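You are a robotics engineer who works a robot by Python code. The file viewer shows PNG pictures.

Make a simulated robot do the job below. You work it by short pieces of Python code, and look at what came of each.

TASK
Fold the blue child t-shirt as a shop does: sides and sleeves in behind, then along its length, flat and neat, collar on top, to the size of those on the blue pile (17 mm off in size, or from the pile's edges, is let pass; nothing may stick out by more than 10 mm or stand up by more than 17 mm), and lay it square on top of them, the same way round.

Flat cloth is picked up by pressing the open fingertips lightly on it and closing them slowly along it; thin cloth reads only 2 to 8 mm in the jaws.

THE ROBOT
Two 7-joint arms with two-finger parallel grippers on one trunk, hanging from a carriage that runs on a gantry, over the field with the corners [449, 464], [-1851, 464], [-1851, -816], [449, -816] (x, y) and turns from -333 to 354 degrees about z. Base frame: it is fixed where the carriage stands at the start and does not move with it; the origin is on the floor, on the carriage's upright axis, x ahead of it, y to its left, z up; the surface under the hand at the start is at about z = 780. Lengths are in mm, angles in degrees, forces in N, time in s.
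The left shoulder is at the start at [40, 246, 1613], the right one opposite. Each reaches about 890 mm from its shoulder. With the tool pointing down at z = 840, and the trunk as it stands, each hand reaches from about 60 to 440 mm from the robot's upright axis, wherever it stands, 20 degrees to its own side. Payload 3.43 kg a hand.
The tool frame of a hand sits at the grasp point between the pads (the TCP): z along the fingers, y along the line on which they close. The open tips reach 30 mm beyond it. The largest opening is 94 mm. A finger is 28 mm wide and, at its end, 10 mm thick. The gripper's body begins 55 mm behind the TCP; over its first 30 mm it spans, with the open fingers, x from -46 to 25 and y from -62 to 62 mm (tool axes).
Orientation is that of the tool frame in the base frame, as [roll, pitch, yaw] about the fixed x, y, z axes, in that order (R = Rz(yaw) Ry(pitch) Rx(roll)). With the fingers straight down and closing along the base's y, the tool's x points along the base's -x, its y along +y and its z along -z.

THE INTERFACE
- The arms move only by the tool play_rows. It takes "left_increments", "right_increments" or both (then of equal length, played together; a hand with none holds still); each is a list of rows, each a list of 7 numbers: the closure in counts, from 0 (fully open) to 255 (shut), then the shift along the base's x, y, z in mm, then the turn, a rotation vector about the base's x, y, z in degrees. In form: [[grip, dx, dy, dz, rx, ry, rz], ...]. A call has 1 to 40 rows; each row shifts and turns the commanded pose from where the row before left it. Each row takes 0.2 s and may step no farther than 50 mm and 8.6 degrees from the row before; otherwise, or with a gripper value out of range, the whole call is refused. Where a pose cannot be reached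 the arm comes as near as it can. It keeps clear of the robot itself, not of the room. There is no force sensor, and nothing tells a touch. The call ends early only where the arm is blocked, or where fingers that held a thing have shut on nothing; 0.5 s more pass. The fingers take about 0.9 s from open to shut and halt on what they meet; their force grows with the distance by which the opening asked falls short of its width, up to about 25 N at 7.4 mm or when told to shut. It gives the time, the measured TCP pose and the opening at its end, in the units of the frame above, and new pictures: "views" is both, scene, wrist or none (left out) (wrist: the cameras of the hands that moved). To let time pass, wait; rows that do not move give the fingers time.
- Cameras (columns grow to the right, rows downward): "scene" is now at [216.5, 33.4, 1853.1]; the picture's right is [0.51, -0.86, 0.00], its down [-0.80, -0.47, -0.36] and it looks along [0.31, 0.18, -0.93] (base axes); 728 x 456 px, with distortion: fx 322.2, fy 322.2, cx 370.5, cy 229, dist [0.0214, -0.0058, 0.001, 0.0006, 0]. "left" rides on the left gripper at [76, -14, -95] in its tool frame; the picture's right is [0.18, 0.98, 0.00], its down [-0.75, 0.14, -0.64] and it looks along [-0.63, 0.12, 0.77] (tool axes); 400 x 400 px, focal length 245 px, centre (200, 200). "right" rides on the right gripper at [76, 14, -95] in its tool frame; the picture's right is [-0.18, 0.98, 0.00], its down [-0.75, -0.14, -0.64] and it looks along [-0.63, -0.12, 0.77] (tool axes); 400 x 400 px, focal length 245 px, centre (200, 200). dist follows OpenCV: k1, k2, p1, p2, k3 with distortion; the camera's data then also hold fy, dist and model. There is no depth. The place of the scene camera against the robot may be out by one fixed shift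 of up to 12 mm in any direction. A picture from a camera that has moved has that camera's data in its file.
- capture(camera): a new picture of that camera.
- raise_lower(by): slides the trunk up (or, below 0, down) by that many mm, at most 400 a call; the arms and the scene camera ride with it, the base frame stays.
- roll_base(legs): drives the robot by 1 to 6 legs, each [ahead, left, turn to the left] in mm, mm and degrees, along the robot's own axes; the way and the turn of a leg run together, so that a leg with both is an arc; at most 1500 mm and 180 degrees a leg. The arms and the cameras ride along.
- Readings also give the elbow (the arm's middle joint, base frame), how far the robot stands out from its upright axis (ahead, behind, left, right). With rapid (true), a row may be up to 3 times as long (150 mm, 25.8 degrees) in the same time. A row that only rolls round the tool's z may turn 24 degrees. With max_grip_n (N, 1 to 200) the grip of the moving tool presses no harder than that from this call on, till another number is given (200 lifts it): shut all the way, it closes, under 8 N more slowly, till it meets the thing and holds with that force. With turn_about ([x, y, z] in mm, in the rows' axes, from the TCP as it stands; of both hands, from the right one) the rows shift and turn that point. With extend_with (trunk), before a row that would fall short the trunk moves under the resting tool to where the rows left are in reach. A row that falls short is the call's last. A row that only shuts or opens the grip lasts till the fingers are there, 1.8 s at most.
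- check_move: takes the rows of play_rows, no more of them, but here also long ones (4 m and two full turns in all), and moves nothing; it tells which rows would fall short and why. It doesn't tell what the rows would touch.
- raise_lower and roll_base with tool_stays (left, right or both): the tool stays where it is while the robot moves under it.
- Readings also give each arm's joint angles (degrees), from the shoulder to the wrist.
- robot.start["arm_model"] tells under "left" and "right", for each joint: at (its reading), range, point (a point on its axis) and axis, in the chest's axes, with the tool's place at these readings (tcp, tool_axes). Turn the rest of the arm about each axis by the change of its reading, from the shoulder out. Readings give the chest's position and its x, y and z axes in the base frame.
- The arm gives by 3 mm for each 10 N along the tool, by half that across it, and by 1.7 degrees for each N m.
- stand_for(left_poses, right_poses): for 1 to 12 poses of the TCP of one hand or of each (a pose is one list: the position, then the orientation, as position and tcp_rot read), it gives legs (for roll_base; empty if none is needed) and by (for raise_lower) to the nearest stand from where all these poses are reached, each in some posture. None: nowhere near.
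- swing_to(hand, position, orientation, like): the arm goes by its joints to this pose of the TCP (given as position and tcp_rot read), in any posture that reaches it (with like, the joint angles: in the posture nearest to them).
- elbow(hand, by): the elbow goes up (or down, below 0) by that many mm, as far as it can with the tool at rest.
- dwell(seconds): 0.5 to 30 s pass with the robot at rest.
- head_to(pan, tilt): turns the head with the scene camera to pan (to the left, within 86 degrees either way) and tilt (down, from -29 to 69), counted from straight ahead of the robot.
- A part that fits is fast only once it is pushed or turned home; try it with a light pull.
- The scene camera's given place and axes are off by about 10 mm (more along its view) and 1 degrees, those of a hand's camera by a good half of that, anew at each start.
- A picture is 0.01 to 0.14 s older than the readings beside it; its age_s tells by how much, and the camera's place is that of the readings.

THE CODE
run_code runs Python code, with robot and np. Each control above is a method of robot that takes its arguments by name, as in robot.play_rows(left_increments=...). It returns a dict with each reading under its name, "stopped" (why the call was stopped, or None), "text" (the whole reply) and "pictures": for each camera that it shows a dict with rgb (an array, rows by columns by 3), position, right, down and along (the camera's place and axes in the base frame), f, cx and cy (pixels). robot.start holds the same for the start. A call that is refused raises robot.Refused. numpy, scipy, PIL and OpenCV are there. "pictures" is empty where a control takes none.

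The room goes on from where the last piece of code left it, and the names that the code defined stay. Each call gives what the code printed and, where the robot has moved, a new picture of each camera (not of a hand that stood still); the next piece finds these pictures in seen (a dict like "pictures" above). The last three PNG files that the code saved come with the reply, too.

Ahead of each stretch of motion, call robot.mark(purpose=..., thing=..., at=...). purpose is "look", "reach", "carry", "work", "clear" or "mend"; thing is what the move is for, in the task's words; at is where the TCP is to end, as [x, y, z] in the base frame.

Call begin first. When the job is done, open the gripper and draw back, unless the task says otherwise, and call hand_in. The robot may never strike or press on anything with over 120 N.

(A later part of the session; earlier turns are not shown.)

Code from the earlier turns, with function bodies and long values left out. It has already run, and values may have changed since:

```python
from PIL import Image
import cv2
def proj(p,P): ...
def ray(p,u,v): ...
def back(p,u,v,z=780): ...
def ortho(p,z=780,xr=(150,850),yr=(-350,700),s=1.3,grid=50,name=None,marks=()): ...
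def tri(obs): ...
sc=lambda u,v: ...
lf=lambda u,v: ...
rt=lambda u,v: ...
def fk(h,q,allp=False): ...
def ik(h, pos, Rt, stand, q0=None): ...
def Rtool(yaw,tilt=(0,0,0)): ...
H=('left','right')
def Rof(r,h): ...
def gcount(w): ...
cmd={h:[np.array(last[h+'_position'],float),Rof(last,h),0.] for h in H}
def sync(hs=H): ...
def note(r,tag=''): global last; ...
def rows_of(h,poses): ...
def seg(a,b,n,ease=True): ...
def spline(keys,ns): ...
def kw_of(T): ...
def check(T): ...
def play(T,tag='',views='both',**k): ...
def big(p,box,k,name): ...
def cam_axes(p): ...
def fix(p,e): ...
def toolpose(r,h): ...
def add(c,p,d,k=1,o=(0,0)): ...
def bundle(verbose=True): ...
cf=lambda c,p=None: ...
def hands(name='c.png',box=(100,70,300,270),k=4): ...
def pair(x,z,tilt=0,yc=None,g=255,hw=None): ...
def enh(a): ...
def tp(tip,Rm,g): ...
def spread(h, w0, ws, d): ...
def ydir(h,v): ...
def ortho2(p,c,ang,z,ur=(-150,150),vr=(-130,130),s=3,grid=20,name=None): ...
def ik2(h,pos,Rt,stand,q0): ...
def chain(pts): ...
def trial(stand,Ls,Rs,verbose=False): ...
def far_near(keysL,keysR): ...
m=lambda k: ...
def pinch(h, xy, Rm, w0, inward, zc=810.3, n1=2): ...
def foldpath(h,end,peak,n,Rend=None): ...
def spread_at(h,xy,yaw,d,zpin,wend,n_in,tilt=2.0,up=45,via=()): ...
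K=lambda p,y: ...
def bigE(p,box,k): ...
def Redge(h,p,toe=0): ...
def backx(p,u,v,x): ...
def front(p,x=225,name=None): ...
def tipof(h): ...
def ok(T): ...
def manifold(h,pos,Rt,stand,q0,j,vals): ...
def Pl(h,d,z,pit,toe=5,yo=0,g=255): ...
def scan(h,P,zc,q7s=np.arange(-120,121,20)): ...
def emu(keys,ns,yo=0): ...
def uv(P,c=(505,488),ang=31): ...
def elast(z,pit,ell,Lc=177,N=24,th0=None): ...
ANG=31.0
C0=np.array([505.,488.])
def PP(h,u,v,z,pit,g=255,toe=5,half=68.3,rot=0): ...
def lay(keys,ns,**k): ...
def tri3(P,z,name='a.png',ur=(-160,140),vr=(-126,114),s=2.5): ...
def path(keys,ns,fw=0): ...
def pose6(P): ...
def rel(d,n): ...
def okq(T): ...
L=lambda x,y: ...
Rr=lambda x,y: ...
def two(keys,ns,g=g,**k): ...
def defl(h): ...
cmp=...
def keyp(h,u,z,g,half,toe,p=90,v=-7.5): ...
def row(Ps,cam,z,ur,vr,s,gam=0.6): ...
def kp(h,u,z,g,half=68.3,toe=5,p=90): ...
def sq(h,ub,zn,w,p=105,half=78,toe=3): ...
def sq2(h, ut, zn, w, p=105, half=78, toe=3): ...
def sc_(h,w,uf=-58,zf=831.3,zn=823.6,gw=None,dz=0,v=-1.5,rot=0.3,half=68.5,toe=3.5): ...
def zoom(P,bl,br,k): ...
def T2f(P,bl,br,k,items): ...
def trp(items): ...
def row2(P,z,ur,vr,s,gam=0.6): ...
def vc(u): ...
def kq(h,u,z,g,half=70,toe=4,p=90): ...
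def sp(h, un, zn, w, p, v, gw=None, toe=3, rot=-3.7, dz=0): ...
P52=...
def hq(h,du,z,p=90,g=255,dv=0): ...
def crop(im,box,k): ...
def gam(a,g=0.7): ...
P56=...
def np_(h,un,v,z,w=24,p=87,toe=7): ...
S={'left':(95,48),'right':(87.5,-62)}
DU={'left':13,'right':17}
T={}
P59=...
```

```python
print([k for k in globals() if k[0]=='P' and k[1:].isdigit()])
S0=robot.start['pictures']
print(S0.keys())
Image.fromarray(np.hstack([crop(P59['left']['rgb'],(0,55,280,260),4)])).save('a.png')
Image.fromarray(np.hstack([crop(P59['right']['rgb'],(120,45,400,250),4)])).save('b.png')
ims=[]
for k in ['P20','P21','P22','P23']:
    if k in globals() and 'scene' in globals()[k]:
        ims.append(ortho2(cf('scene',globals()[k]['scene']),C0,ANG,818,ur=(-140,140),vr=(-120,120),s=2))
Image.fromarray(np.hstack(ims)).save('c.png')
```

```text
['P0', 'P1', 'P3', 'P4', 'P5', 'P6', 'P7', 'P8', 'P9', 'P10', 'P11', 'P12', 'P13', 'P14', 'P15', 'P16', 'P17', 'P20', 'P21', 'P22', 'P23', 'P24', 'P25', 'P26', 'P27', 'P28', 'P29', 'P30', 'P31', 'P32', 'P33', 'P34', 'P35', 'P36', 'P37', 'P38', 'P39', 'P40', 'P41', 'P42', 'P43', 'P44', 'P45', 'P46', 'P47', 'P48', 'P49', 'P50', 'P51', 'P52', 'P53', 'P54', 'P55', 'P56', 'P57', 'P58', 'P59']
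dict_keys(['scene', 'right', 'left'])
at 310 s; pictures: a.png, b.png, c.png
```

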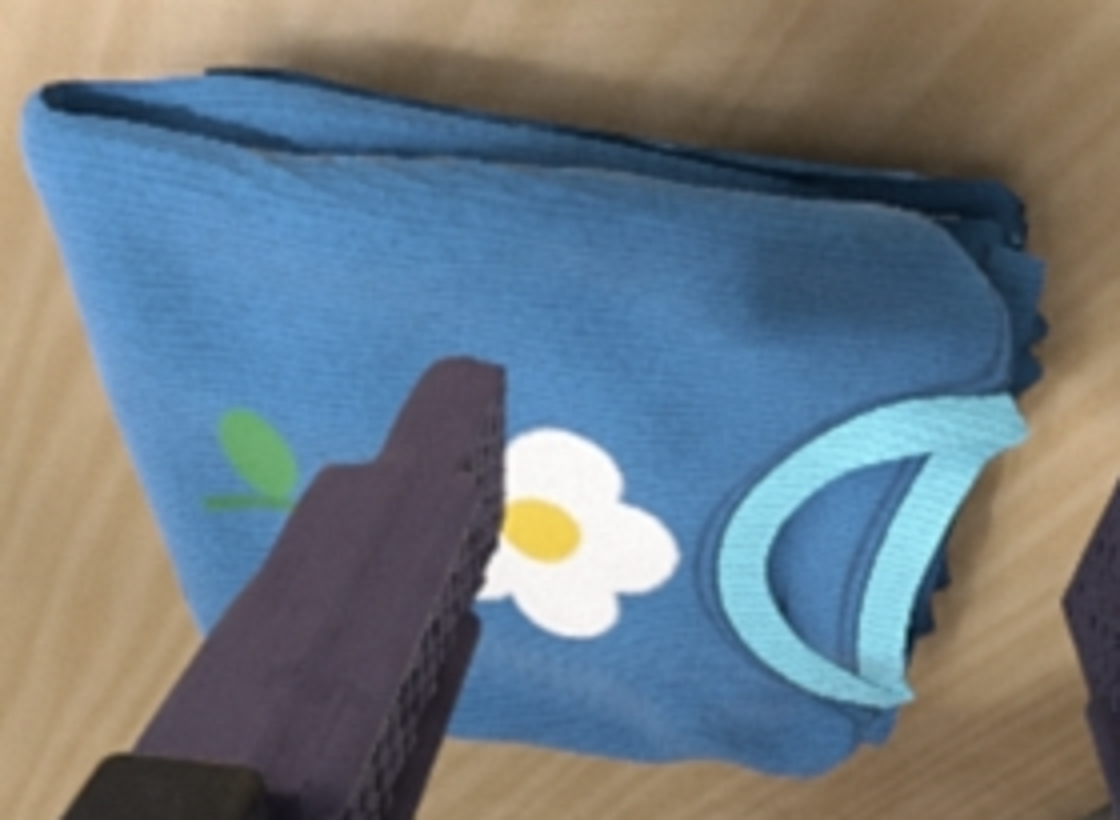

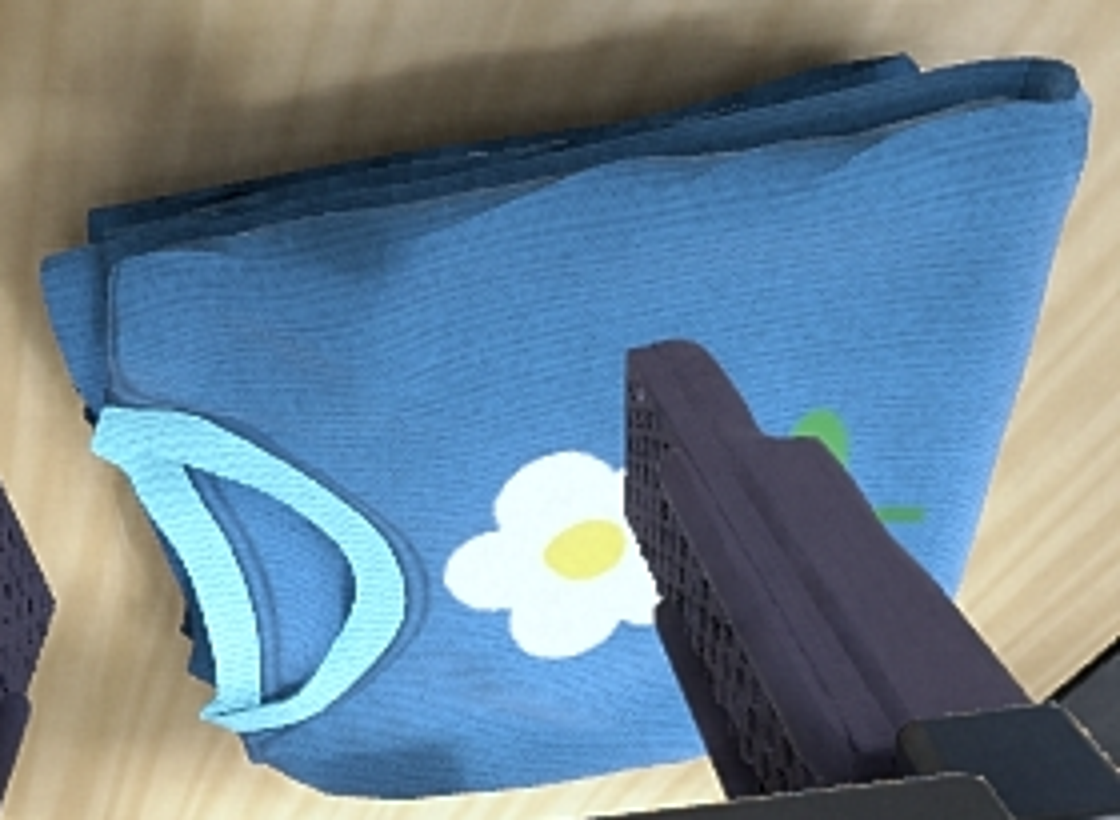

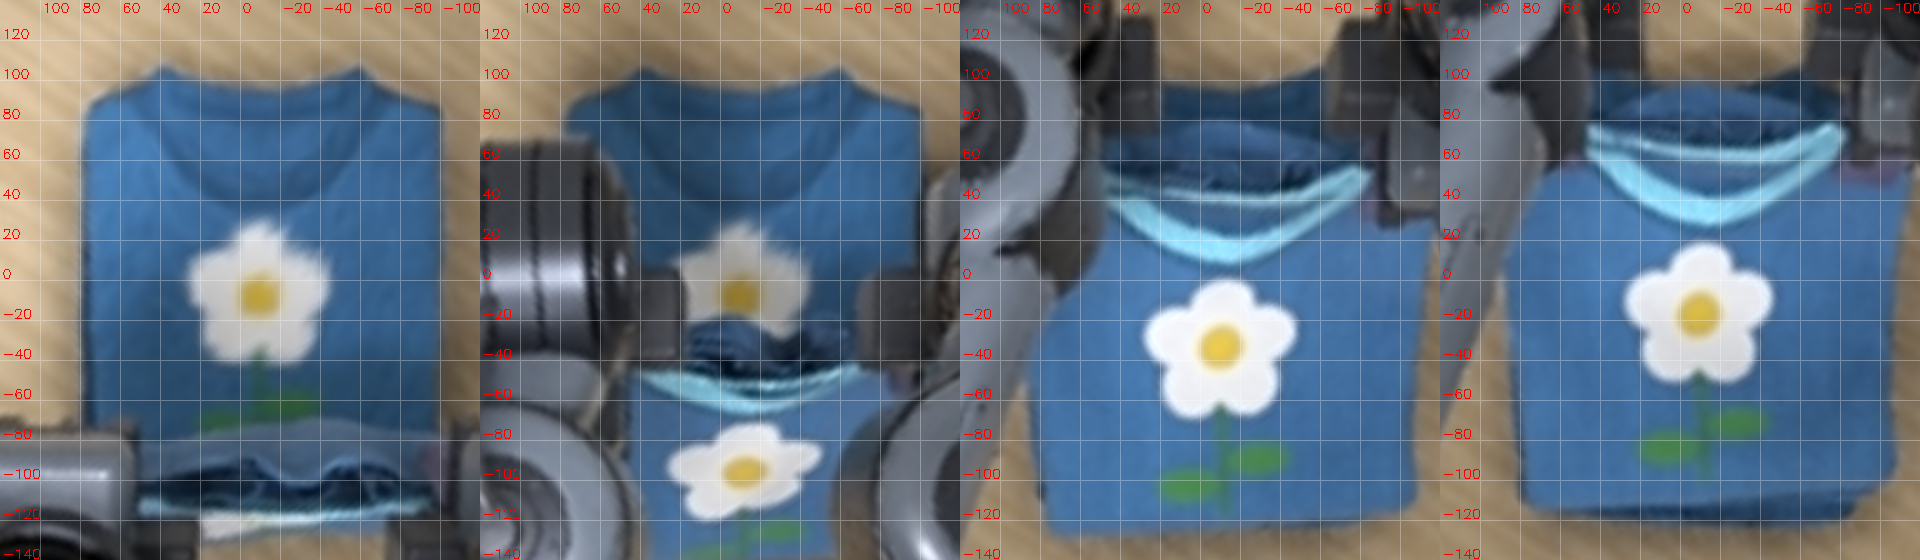

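```python
pl,pr,ps=[cf(c,P59[c]) for c in ('left','right','scene')]
L=lambda x,y:(pl,x/4,55+y/4)
R=lambda x,y:(pr,120+x/4,45+y/4)
for n,a,b in [('L tip',L(1028,437),R(201,715)),('R tip',L(913,697),R(91,448)),('front collar low',L(718,570),R(407,600)),('front collar inner',L(768,565),R(356,590)),('flower top',L(680,553),R(444,575)),('flower ctr',L(541,530),R(586,549)),('stem end',L(207,503),R(924,514)),('R hem corner',L(884,742),R(42,259)),('L hem corner',L(1044,261),R(250,763)),('back collar mid',L(866,590),R(244,590)),('R collar/shoulder',L(893,709),R(103,408)),('R shoulder corner',L(815,776),R(112,262))]:
    X,e=tri([a,b]);print(n,uv(X),np.round(e,1))
# outlines at assumed heights
for n,o,z in [('L fold corner',L(22,120),832),('R fold corner',R(1090,105),832),('L pile near corner',L(205,70),812),('R pile near corner',R(905,53),812),('L lower side mid',L(450,100),826),('L top side',L(600,170),838),('L top side near',L(270,152),838),('R top side',R(640,156),838),('R lower side',R(700,125),826),('R hem corner',R(42,259),828),('R shoulder corner',R(110,262),834),('L hem corner',L(1044,261),828),('L shoulder corner',L(940,222),834)]:
    print(n,uv(back(*o,z)))
# plane sweep for the top surface
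zs=np.arange(826,860,1.0)
def band(im):
    g=im.astype(np.float32).mean(-1);return cv2.GaussianBlur(g,(0,0),1.2)-cv2.GaussianBlur(g,(0,0),6)
Image.fromarray(np.hstack([ortho2(p,C0,ANG-4,z,ur=(-135,130),vr=(-115,110),s=3.2,grid=10) for p,z in ((pl,832),(pr,832))])).save('a.png')
```

```text
L tip [108.4  38.9 833.6] [0.5 0.5]
R tip [101.3 -60.9 835. ] [0.8 0.8]
front collar low [ 36.6  -3.6 846.6] [0.6 0.6]
front collar inner [ 49.5  -5.4 840.9] [0.5 0.5]
flower top [ 26.2  -4.4 840.7] [0.5 0.5]
flower ctr [-10.3  -2.5 839.4] [0.2 0.2]
stem end [-89.3   1.5 846.3] [0.1 0.1]
R hem corner [  99.2 -101.5  821.7] [0.7 0.7]
L hem corner [103.6  78.3 822.5] [1.9 1.9]
back collar mid [ 77.7 -12.2 839.8] [1.1 1.1]
R collar/shoulder [ 95.9 -69.3 833.3] [0. 0.]
R shoulder corner [  77.2 -103.1  838. ] [1.7 1.7]
L fold corner [-107.6   84.3  832. ]
R fold corner [-112.1  -82.6  832. ]
L pile near corner [-80.   91.3 812. ]
R pile near corner [-85.6 -93.7 812. ]
L lower side mid [-25.9  97.1 826. ]
L top side [  5.3  92.1 838. ]
L top side near [-58.   87.1 838. ]
R top side [-26.4 -97.1 838. ]
R lower side [-41.1 -95.4 826. ]
R hem corner [  96.2 -103.7  828. ]
R shoulder corner [  80.6 -101.7  834. ]
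L hem corner [ 99.8  81.1 828. ]
L shoulder corner [ 74.1  89.2 834. ]
at 310 s; pictures: a.png
```

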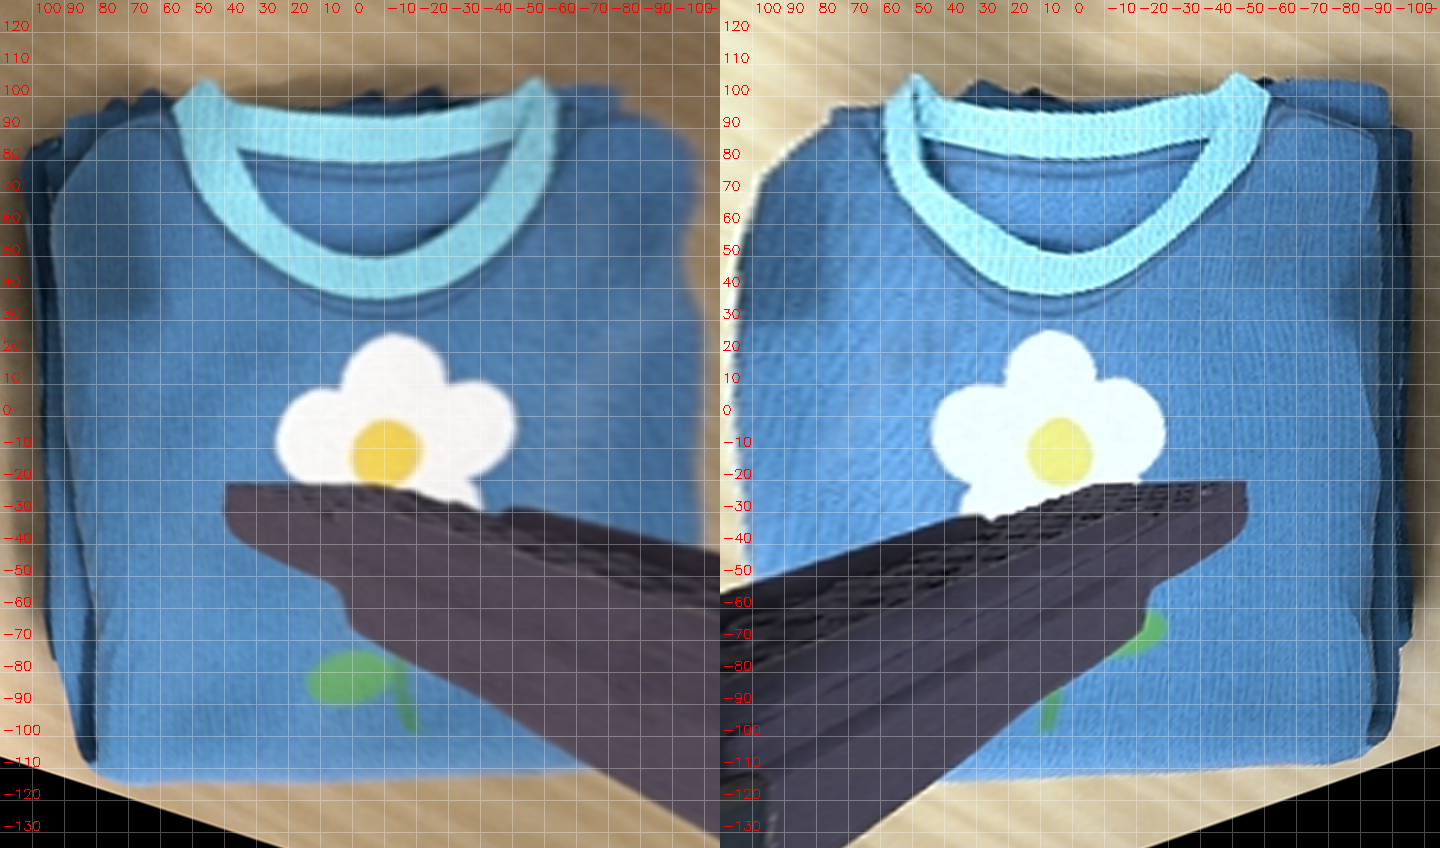

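```python
for n,a,b in [('pile L tip a',L(1046,327),R(182,630)),('pile L tip b',L(1041,372),R(190,672)),('pile L tip a/b',L(1046,327),R(190,672)),('pile L tip b/a',L(1041,372),R(182,630))]:
    X,e=tri([a,b]);print(n,uv(X),np.round(e,1))
Image.fromarray(gam(np.vstack([ortho2(p,C0,ANG,833,ur=(40,125),vr=(-120,110),s=6,grid=10) for p in (pl,pr)]),0.8)).save('a.png')
Image.fromarray(gam(np.vstack([ortho2(p,C0,ANG,816,ur=(40,125),vr=(-120,110),s=6,grid=10) for p in (pl,pr)]),0.6)).save('b.png')
```

```text
pile L tip a [120.2  44.2 787. ] [1. 1.]
pile L tip b [115.1  43.1 809.5] [0.9 0.9]
pile L tip a/b [117.   51.  800.9] [2.5 2.5]
pile L tip b/a [118.   36.1 796.6] [0.6 0.6]
at 310 s; pictures: a.png, b.png
```

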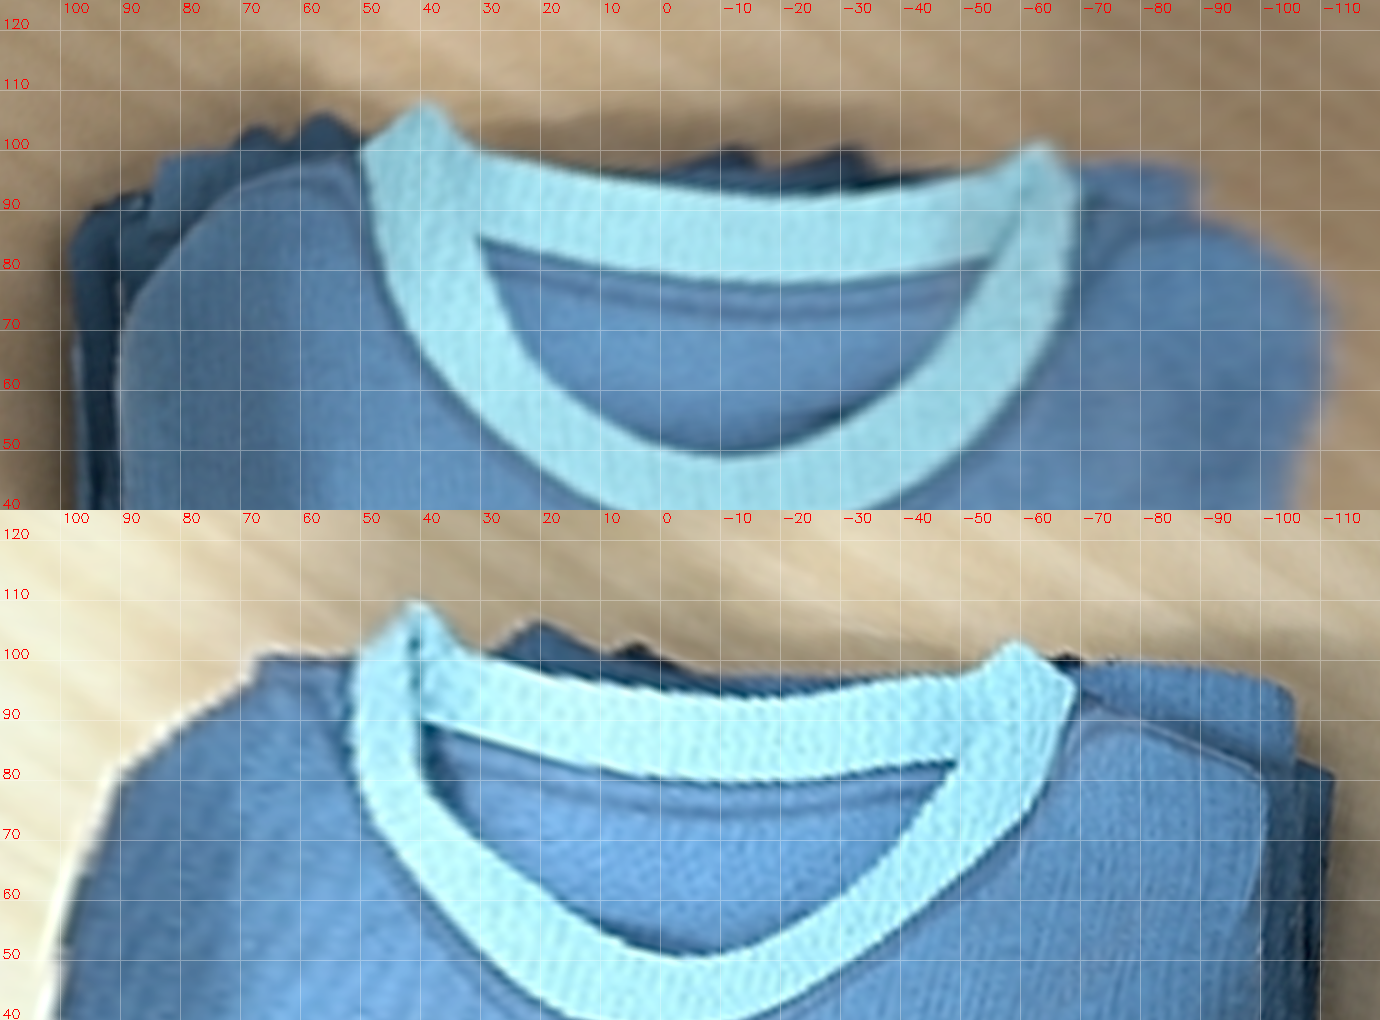

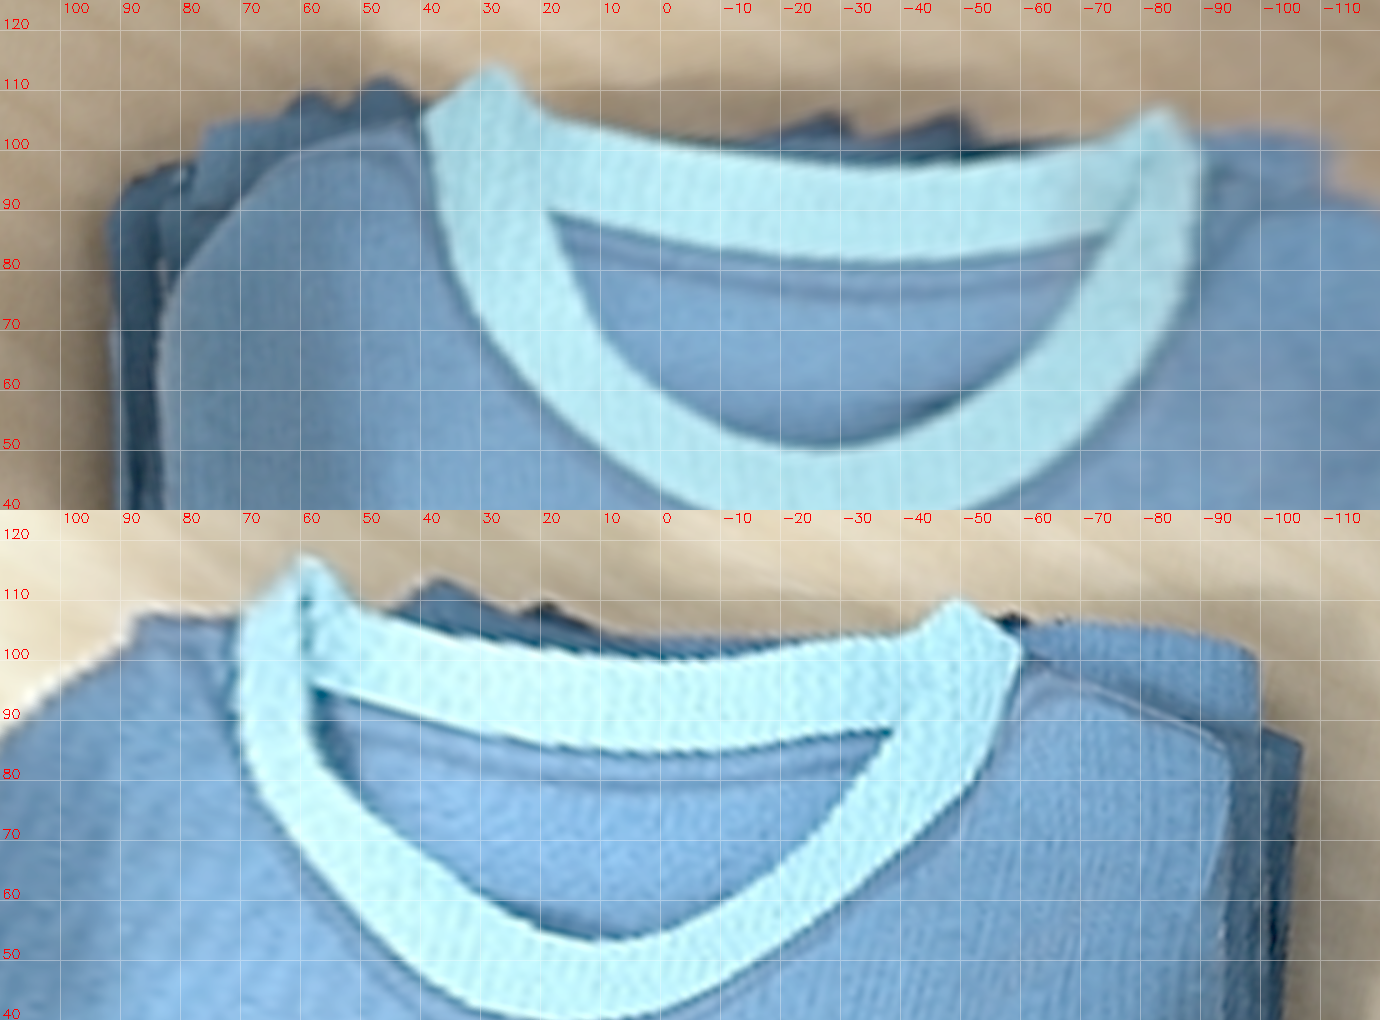

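```python
UN={'left':70.0,'right':62.5};VV={'left':66,'right':-84}
T={}
for h in H:
    rows=spline([cmd[h],sp(h,UN[h]-2,866,38,91,VV[h]),sp(h,UN[h],840,35,91,VV[h]),sp(h,UN[h],830.3,35,90,VV[h])],[4,3,3])
    ws=[32,29,26,23,20,18,18]
    wpos=[35,33,30,27,24,21,18]
    for w,wp in zip(ws,wpos):
        rows.append(sp(h,UN[h],829.6,wp,90,VV[h],gw=gcount(w)))
    T[h]=rows
robot.mark(purpose='mend',thing='blue child t-shirt',at=[float(x) for x in T['left'][-1][0]])
if ok(T):
    r=play(T,'half close');P60=r['pictures']
    print([uv(tipof(h)) for h in H],[round(defl(h),2) for h in H])
    hands('c.png',box=(110,90,310,250),k=4)
    tri3(P60,835,'a.png',ur=(-150,140))
```

```text
every row is in reach
half close t 314.4 stopped None base [100.7, 235.7, 31.8] chest [100.0, 238.0, 1360.9]
   left [537.9, 586.1, 860.1] [-179.7, 3.0, 117.5] w 16.8 q [25.6, -10.7, -15.1, 63.6, 12.4, -90.7, -88.2] cmd [538.  586.7 859.6]
   right [610.5, 451.2, 860.5] [-180.0, 2.7, -62.8] w 16.6 q [22.8, -8.9, -15.3, 68.3, 13.9, -91.8, -82.1] cmd [610.3 451.4 859.6]
[array([ 78.5,  65.6, 830.1]), array([ 71.6, -84.5, 830.5])] [np.float64(0.54), np.float64(0.94)]
at 315 s; pictures: scene, right, left, c.png, a.png
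```

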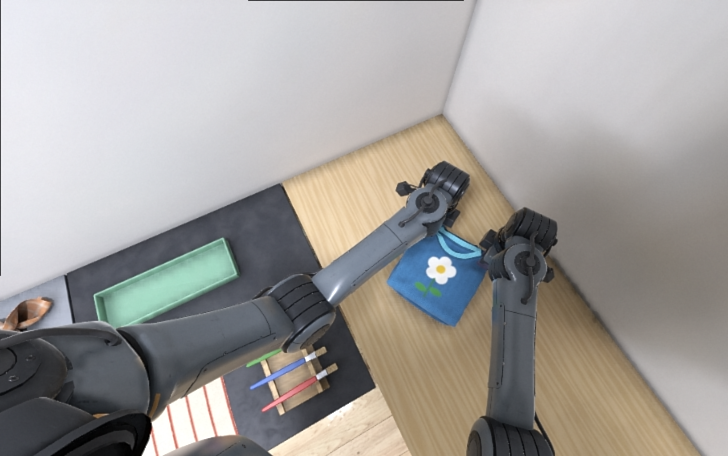

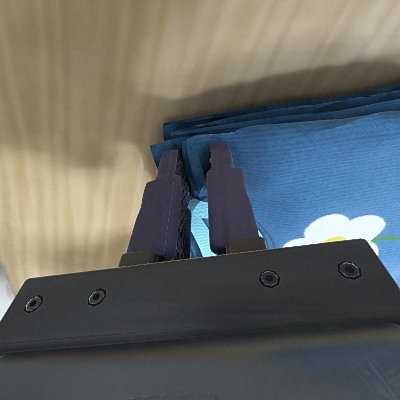

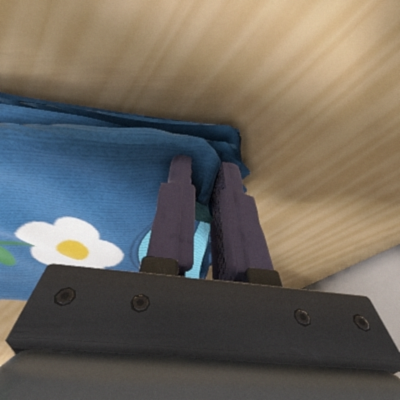

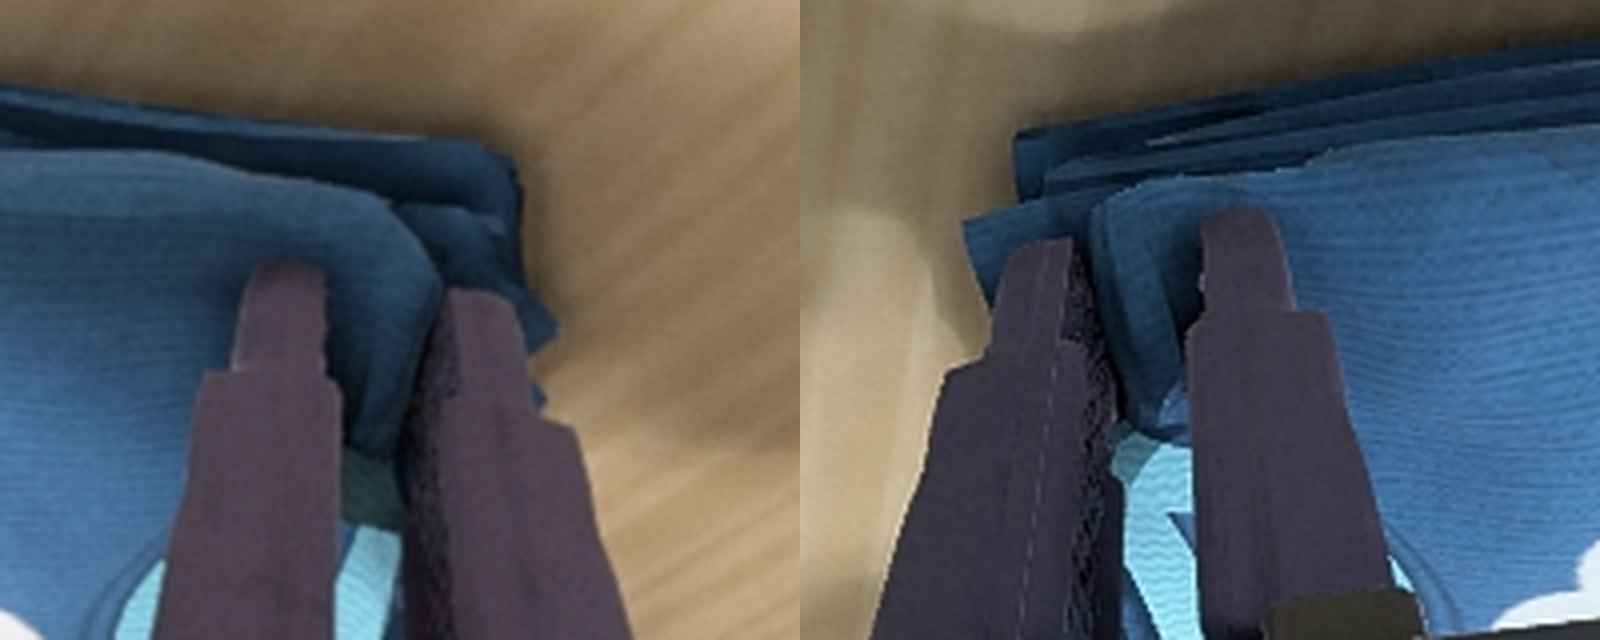

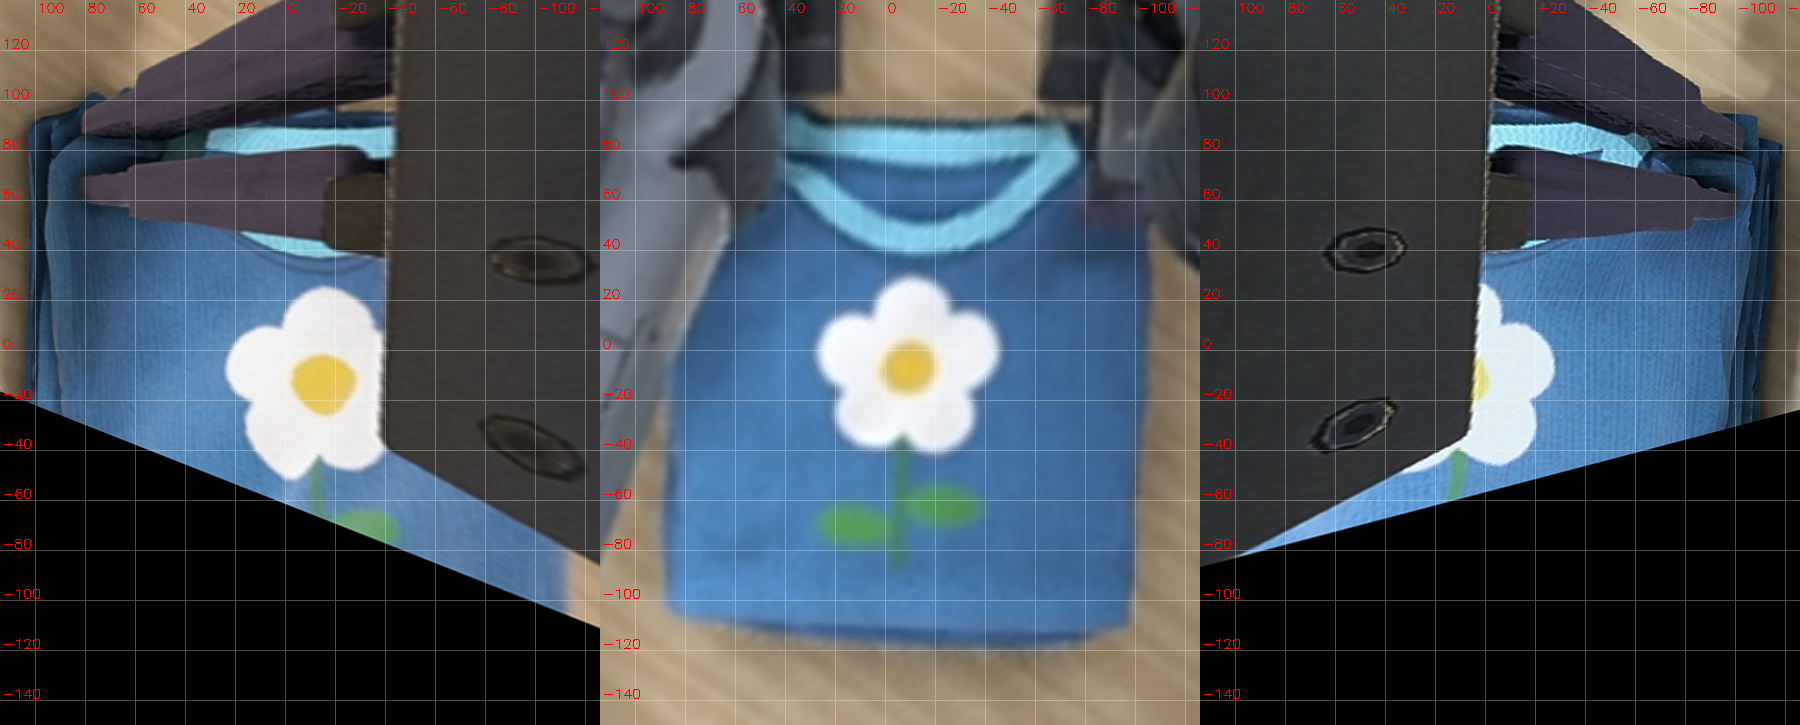

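```python
Image.fromarray(gam(np.hstack([crop(P60['left']['rgb'],(165,110,275,220),8),crop(P52['left']['rgb'],(165,110,275,220),8)]),0.55)).save('a.png')
Image.fromarray(gam(np.vstack([ortho2(cf('left',P['left']),C0,ANG,825,ur=(50,125),vr=(20,110),s=8,grid=10) for P in (P59,P60)]),0.55)).save('b.png')
Image.fromarray(gam(np.vstack([ortho2(cf('scene',P['scene']),C0,ANG,826,ur=(50,125),vr=(-110,110),s=6,grid=10) for P in (P59,P60)]),0.7)).save('c.png')
```

```text
at 315 s; pictures: a.png, b.png, c.png
```

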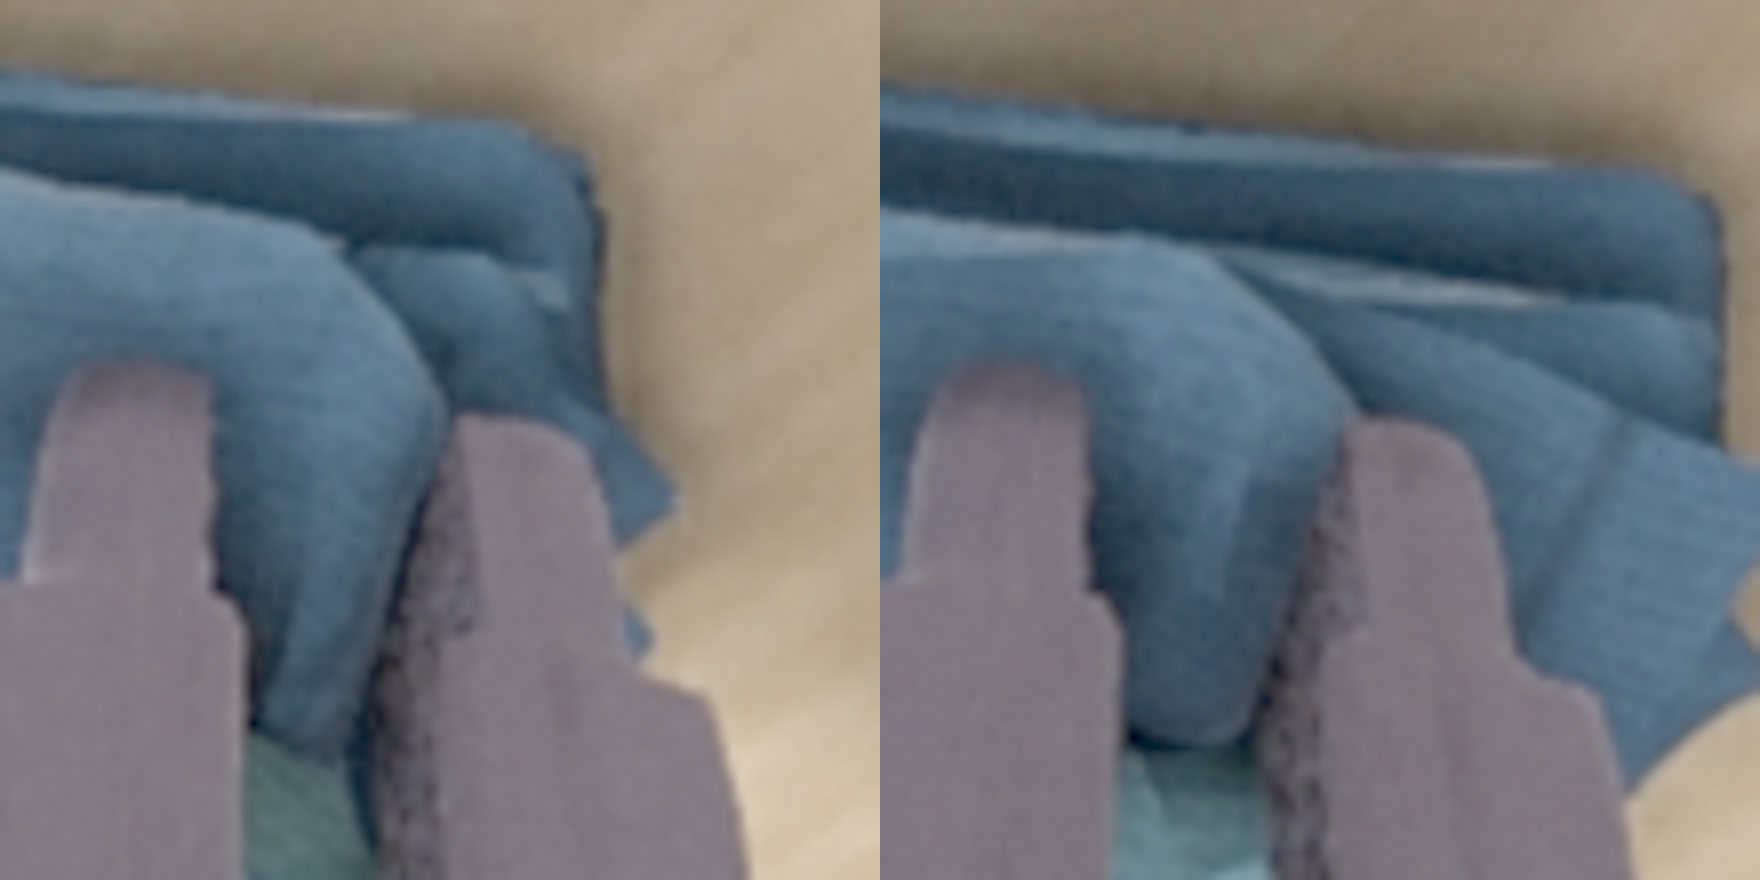

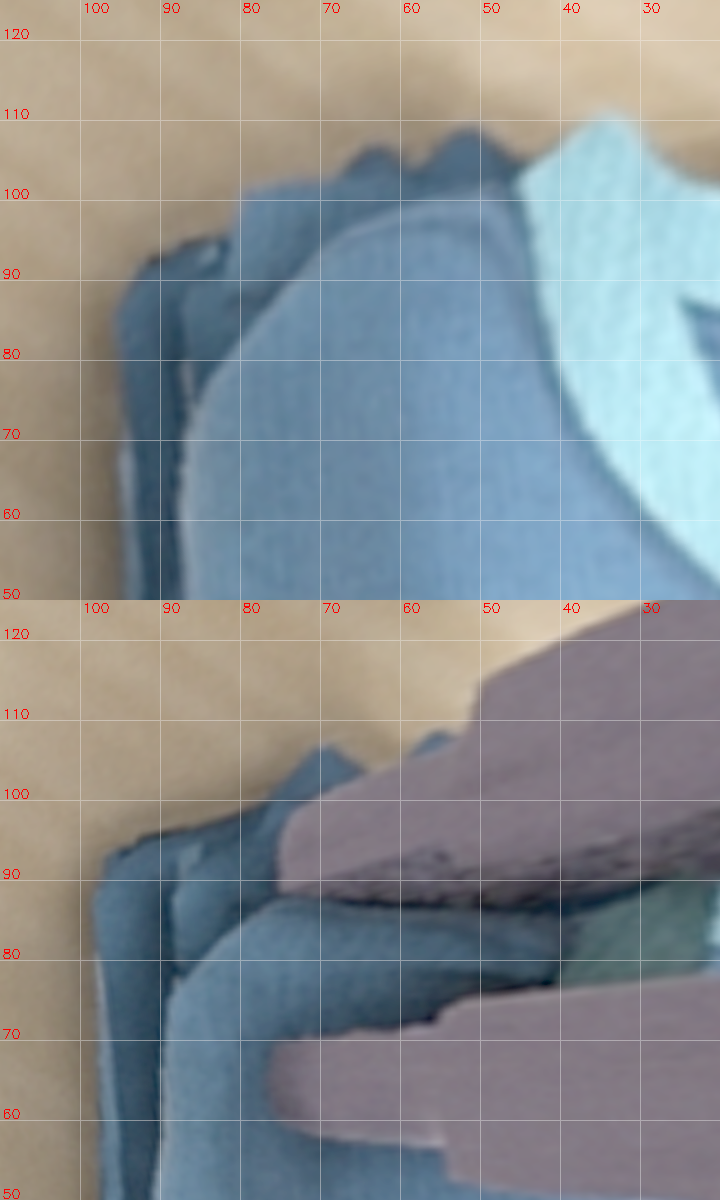

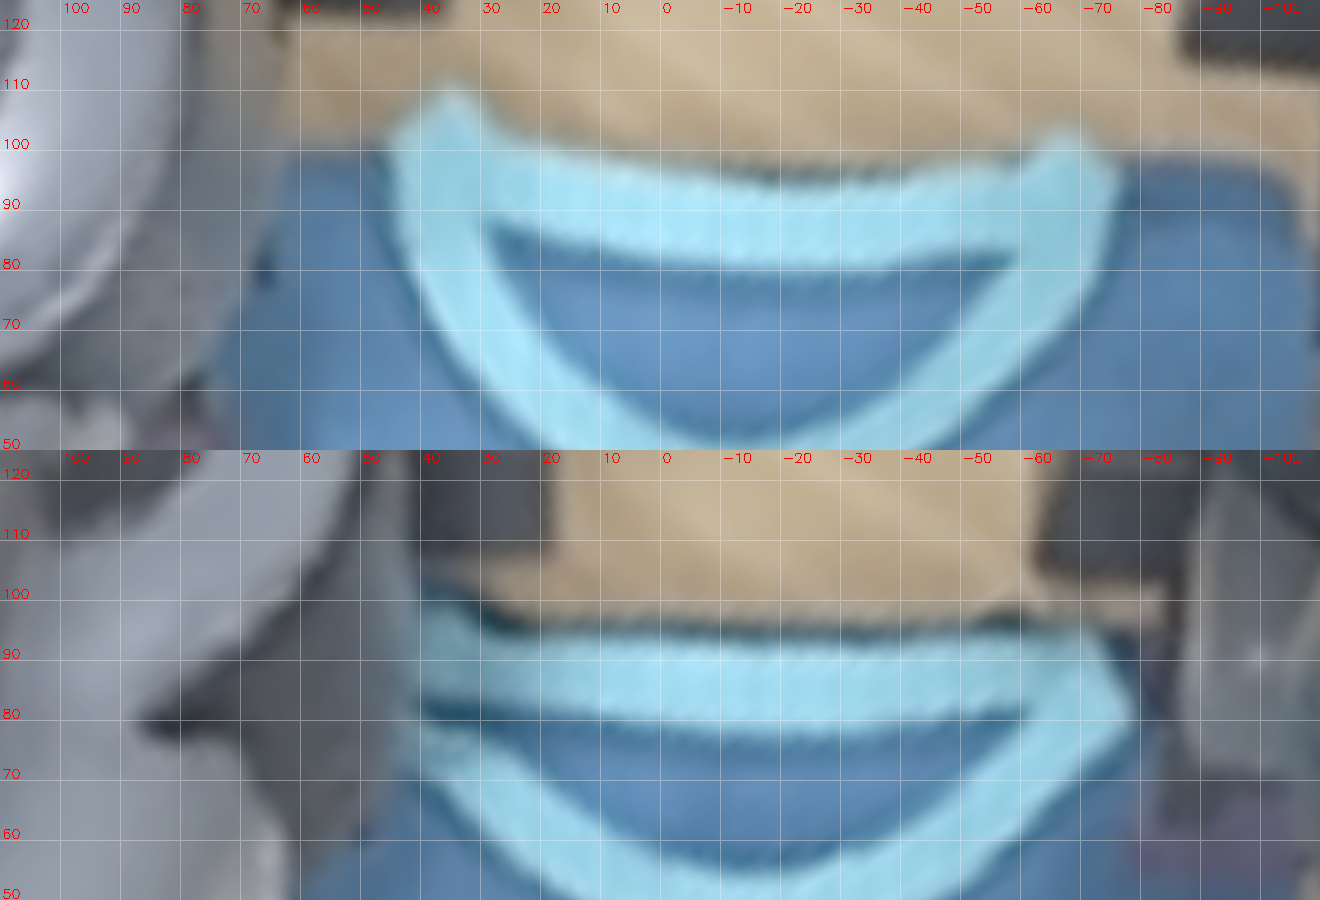

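```python
h='left';rows=[]
for w,wp,p in zip([23,28,33,36,36],[18,21,26,31,36],[90,89,87,85,83]):
    rows.append(sp(h,UN[h],829.7+(90-p)*0.14,wp,p,VV[h],gw=gcount(w)))
T={h:rows}
robot.mark(purpose='mend',thing='blue child t-shirt',at=[float(x) for x in T['left'][-1][0]])
if ok(T):
    r=play(T,'left reopen');P61=dict(r['pictures'])
    print([uv(tipof(h)) for h in H],[round(defl(h),2) for h in H])
    Image.fromarray(gam(np.hstack([crop(P61['left']['rgb'],(155,110,265,230),8),crop(P60['left']['rgb'],(165,110,275,230),8)]),0.55)).save('a.png')
    Image.fromarray(gam(np.vstack([ortho2(cf('left',P['left']),C0,ANG,828,ur=(50,125),vr=(-20,110),s=7,grid=10) for P in (P59,P61)]),0.55)).save('b.png')
```

```text
every row is in reach
left reopen t 316.4 stopped None base [100.7, 235.7, 31.8] chest [99.7, 237.7, 1360.9]
   left [541.4, 588.3, 863.4] [173.1, 2.9, 117.1] w 36.5 q [21.9, -9.3, -17.1, 69.5, 12.6, -85.7, -87.7] cmd [542.4 589.5 862.6]
   right [610.1, 450.9, 860.4] [-180.0, 2.7, -62.8] w 16.6 q [22.8, -9.0, -15.3, 68.3, 13.9, -91.8, -82.1] cmd [610.3 451.4 859.6]
[array([ 86.4,  65.5, 833.7]), array([ 71.1, -84.5, 830.4])] [np.float64(0.79), np.float64(0.84)]
at 316 s; pictures: scene, left, a.png, b.png
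```

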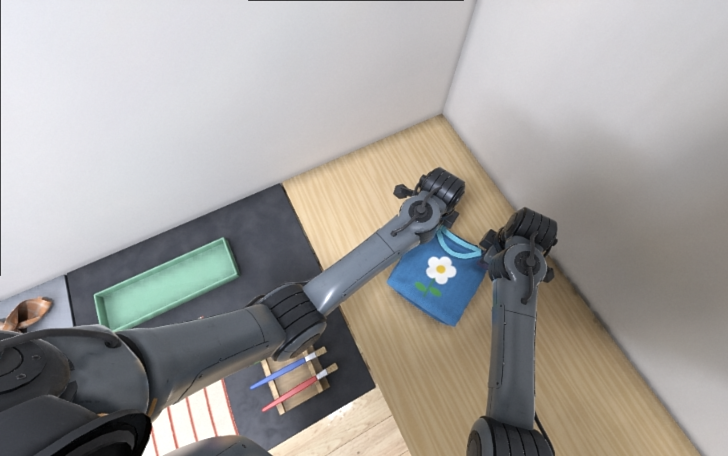

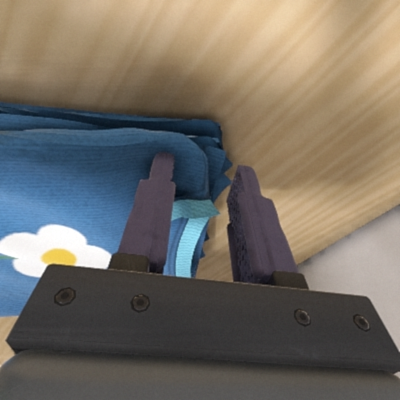

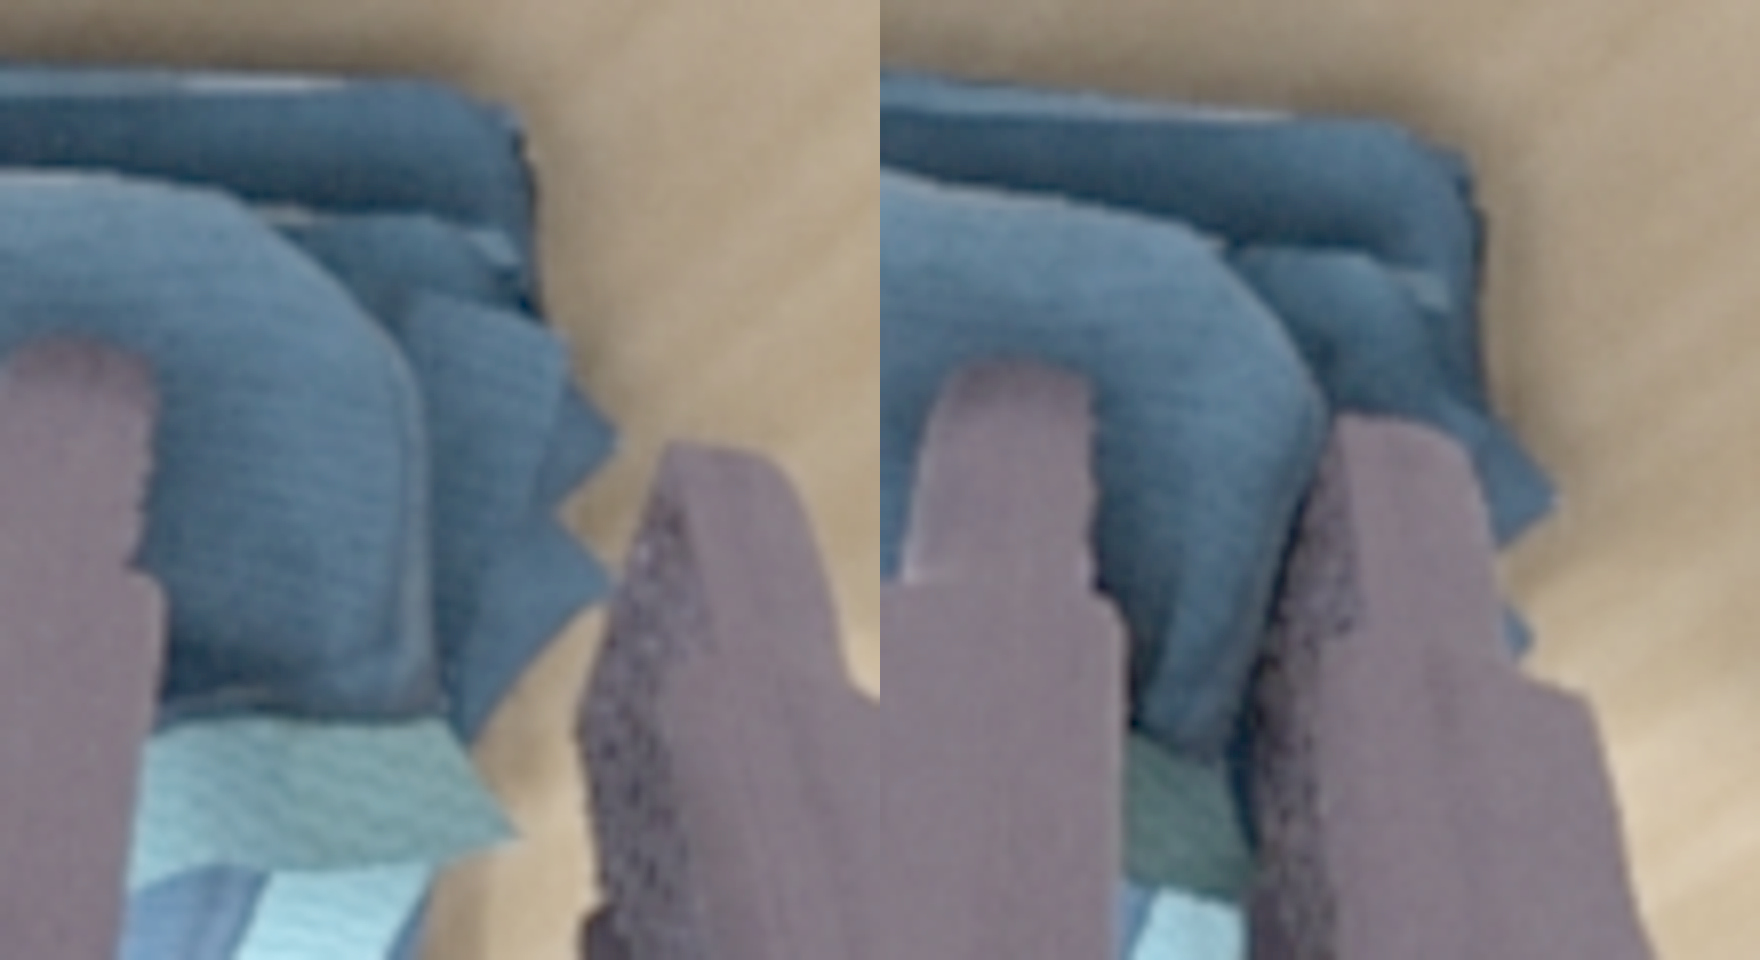

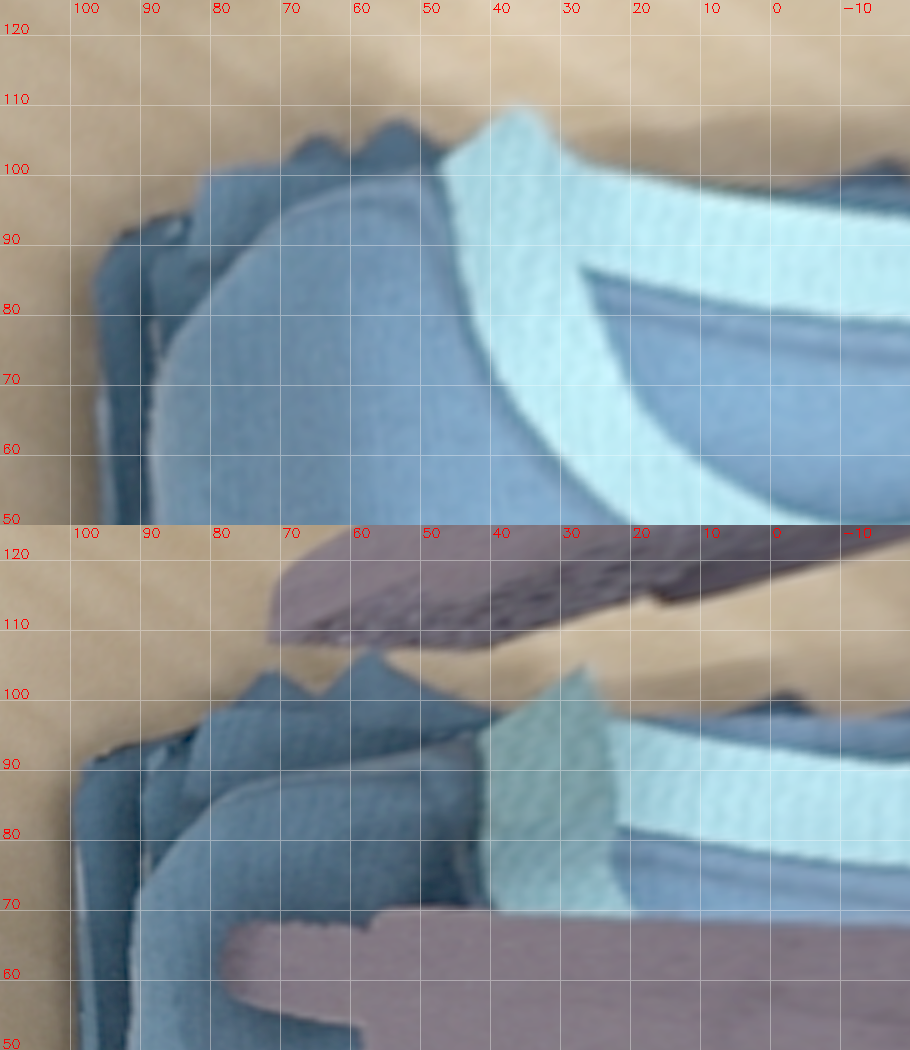

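```python
h='left';rows=[]
for w,wp,p in zip([32,28,25,22,19,16,16],[36,33,29,26,23,19.5,16],[83,84,85,86,87,88,88]):
    rows.append(sp(h,UN[h],829.8+(90-p)*0.14,wp,p,VV[h],gw=gcount(w)))
T={h:rows}
robot.mark(purpose='mend',thing='blue child t-shirt',at=[float(x) for x in T['left'][-1][0]])
if ok(T):
    r=play(T,'left reclose');P62=dict(r['pictures'])
    print([uv(tipof(h)) for h in H],[round(defl(h),2) for h in H])
    Image.fromarray(gam(np.hstack([crop(P62['left']['rgb'],(165,110,275,230),8),crop(P60['left']['rgb'],(165,110,275,230),8)]),0.55)).save('a.png')
```

```text
every row is in reach
left reclose t 318.9 stopped None base [100.7, 235.7, 31.8] chest [99.9, 237.9, 1360.9]
   left [536.4, 584.7, 861.1] [178.1, 3.0, 117.0] w 14.6 q [23.7, -10.1, -15.9, 66.5, 11.9, -89.5, -87.8] cmd [536.2 585.7 860.3]
   right [610.4, 451.1, 860.5] [-180.0, 2.7, -62.8] w 16.6 q [22.8, -9.0, -15.3, 68.3, 13.9, -91.8, -82.1] cmd [610.3 451.4 859.6]
[array([ 77.6,  65.1, 831.2]), array([ 71.4, -84.5, 830.5])] [np.float64(0.8), np.float64(0.94)]
at 319 s; pictures: scene, left, a.png
```

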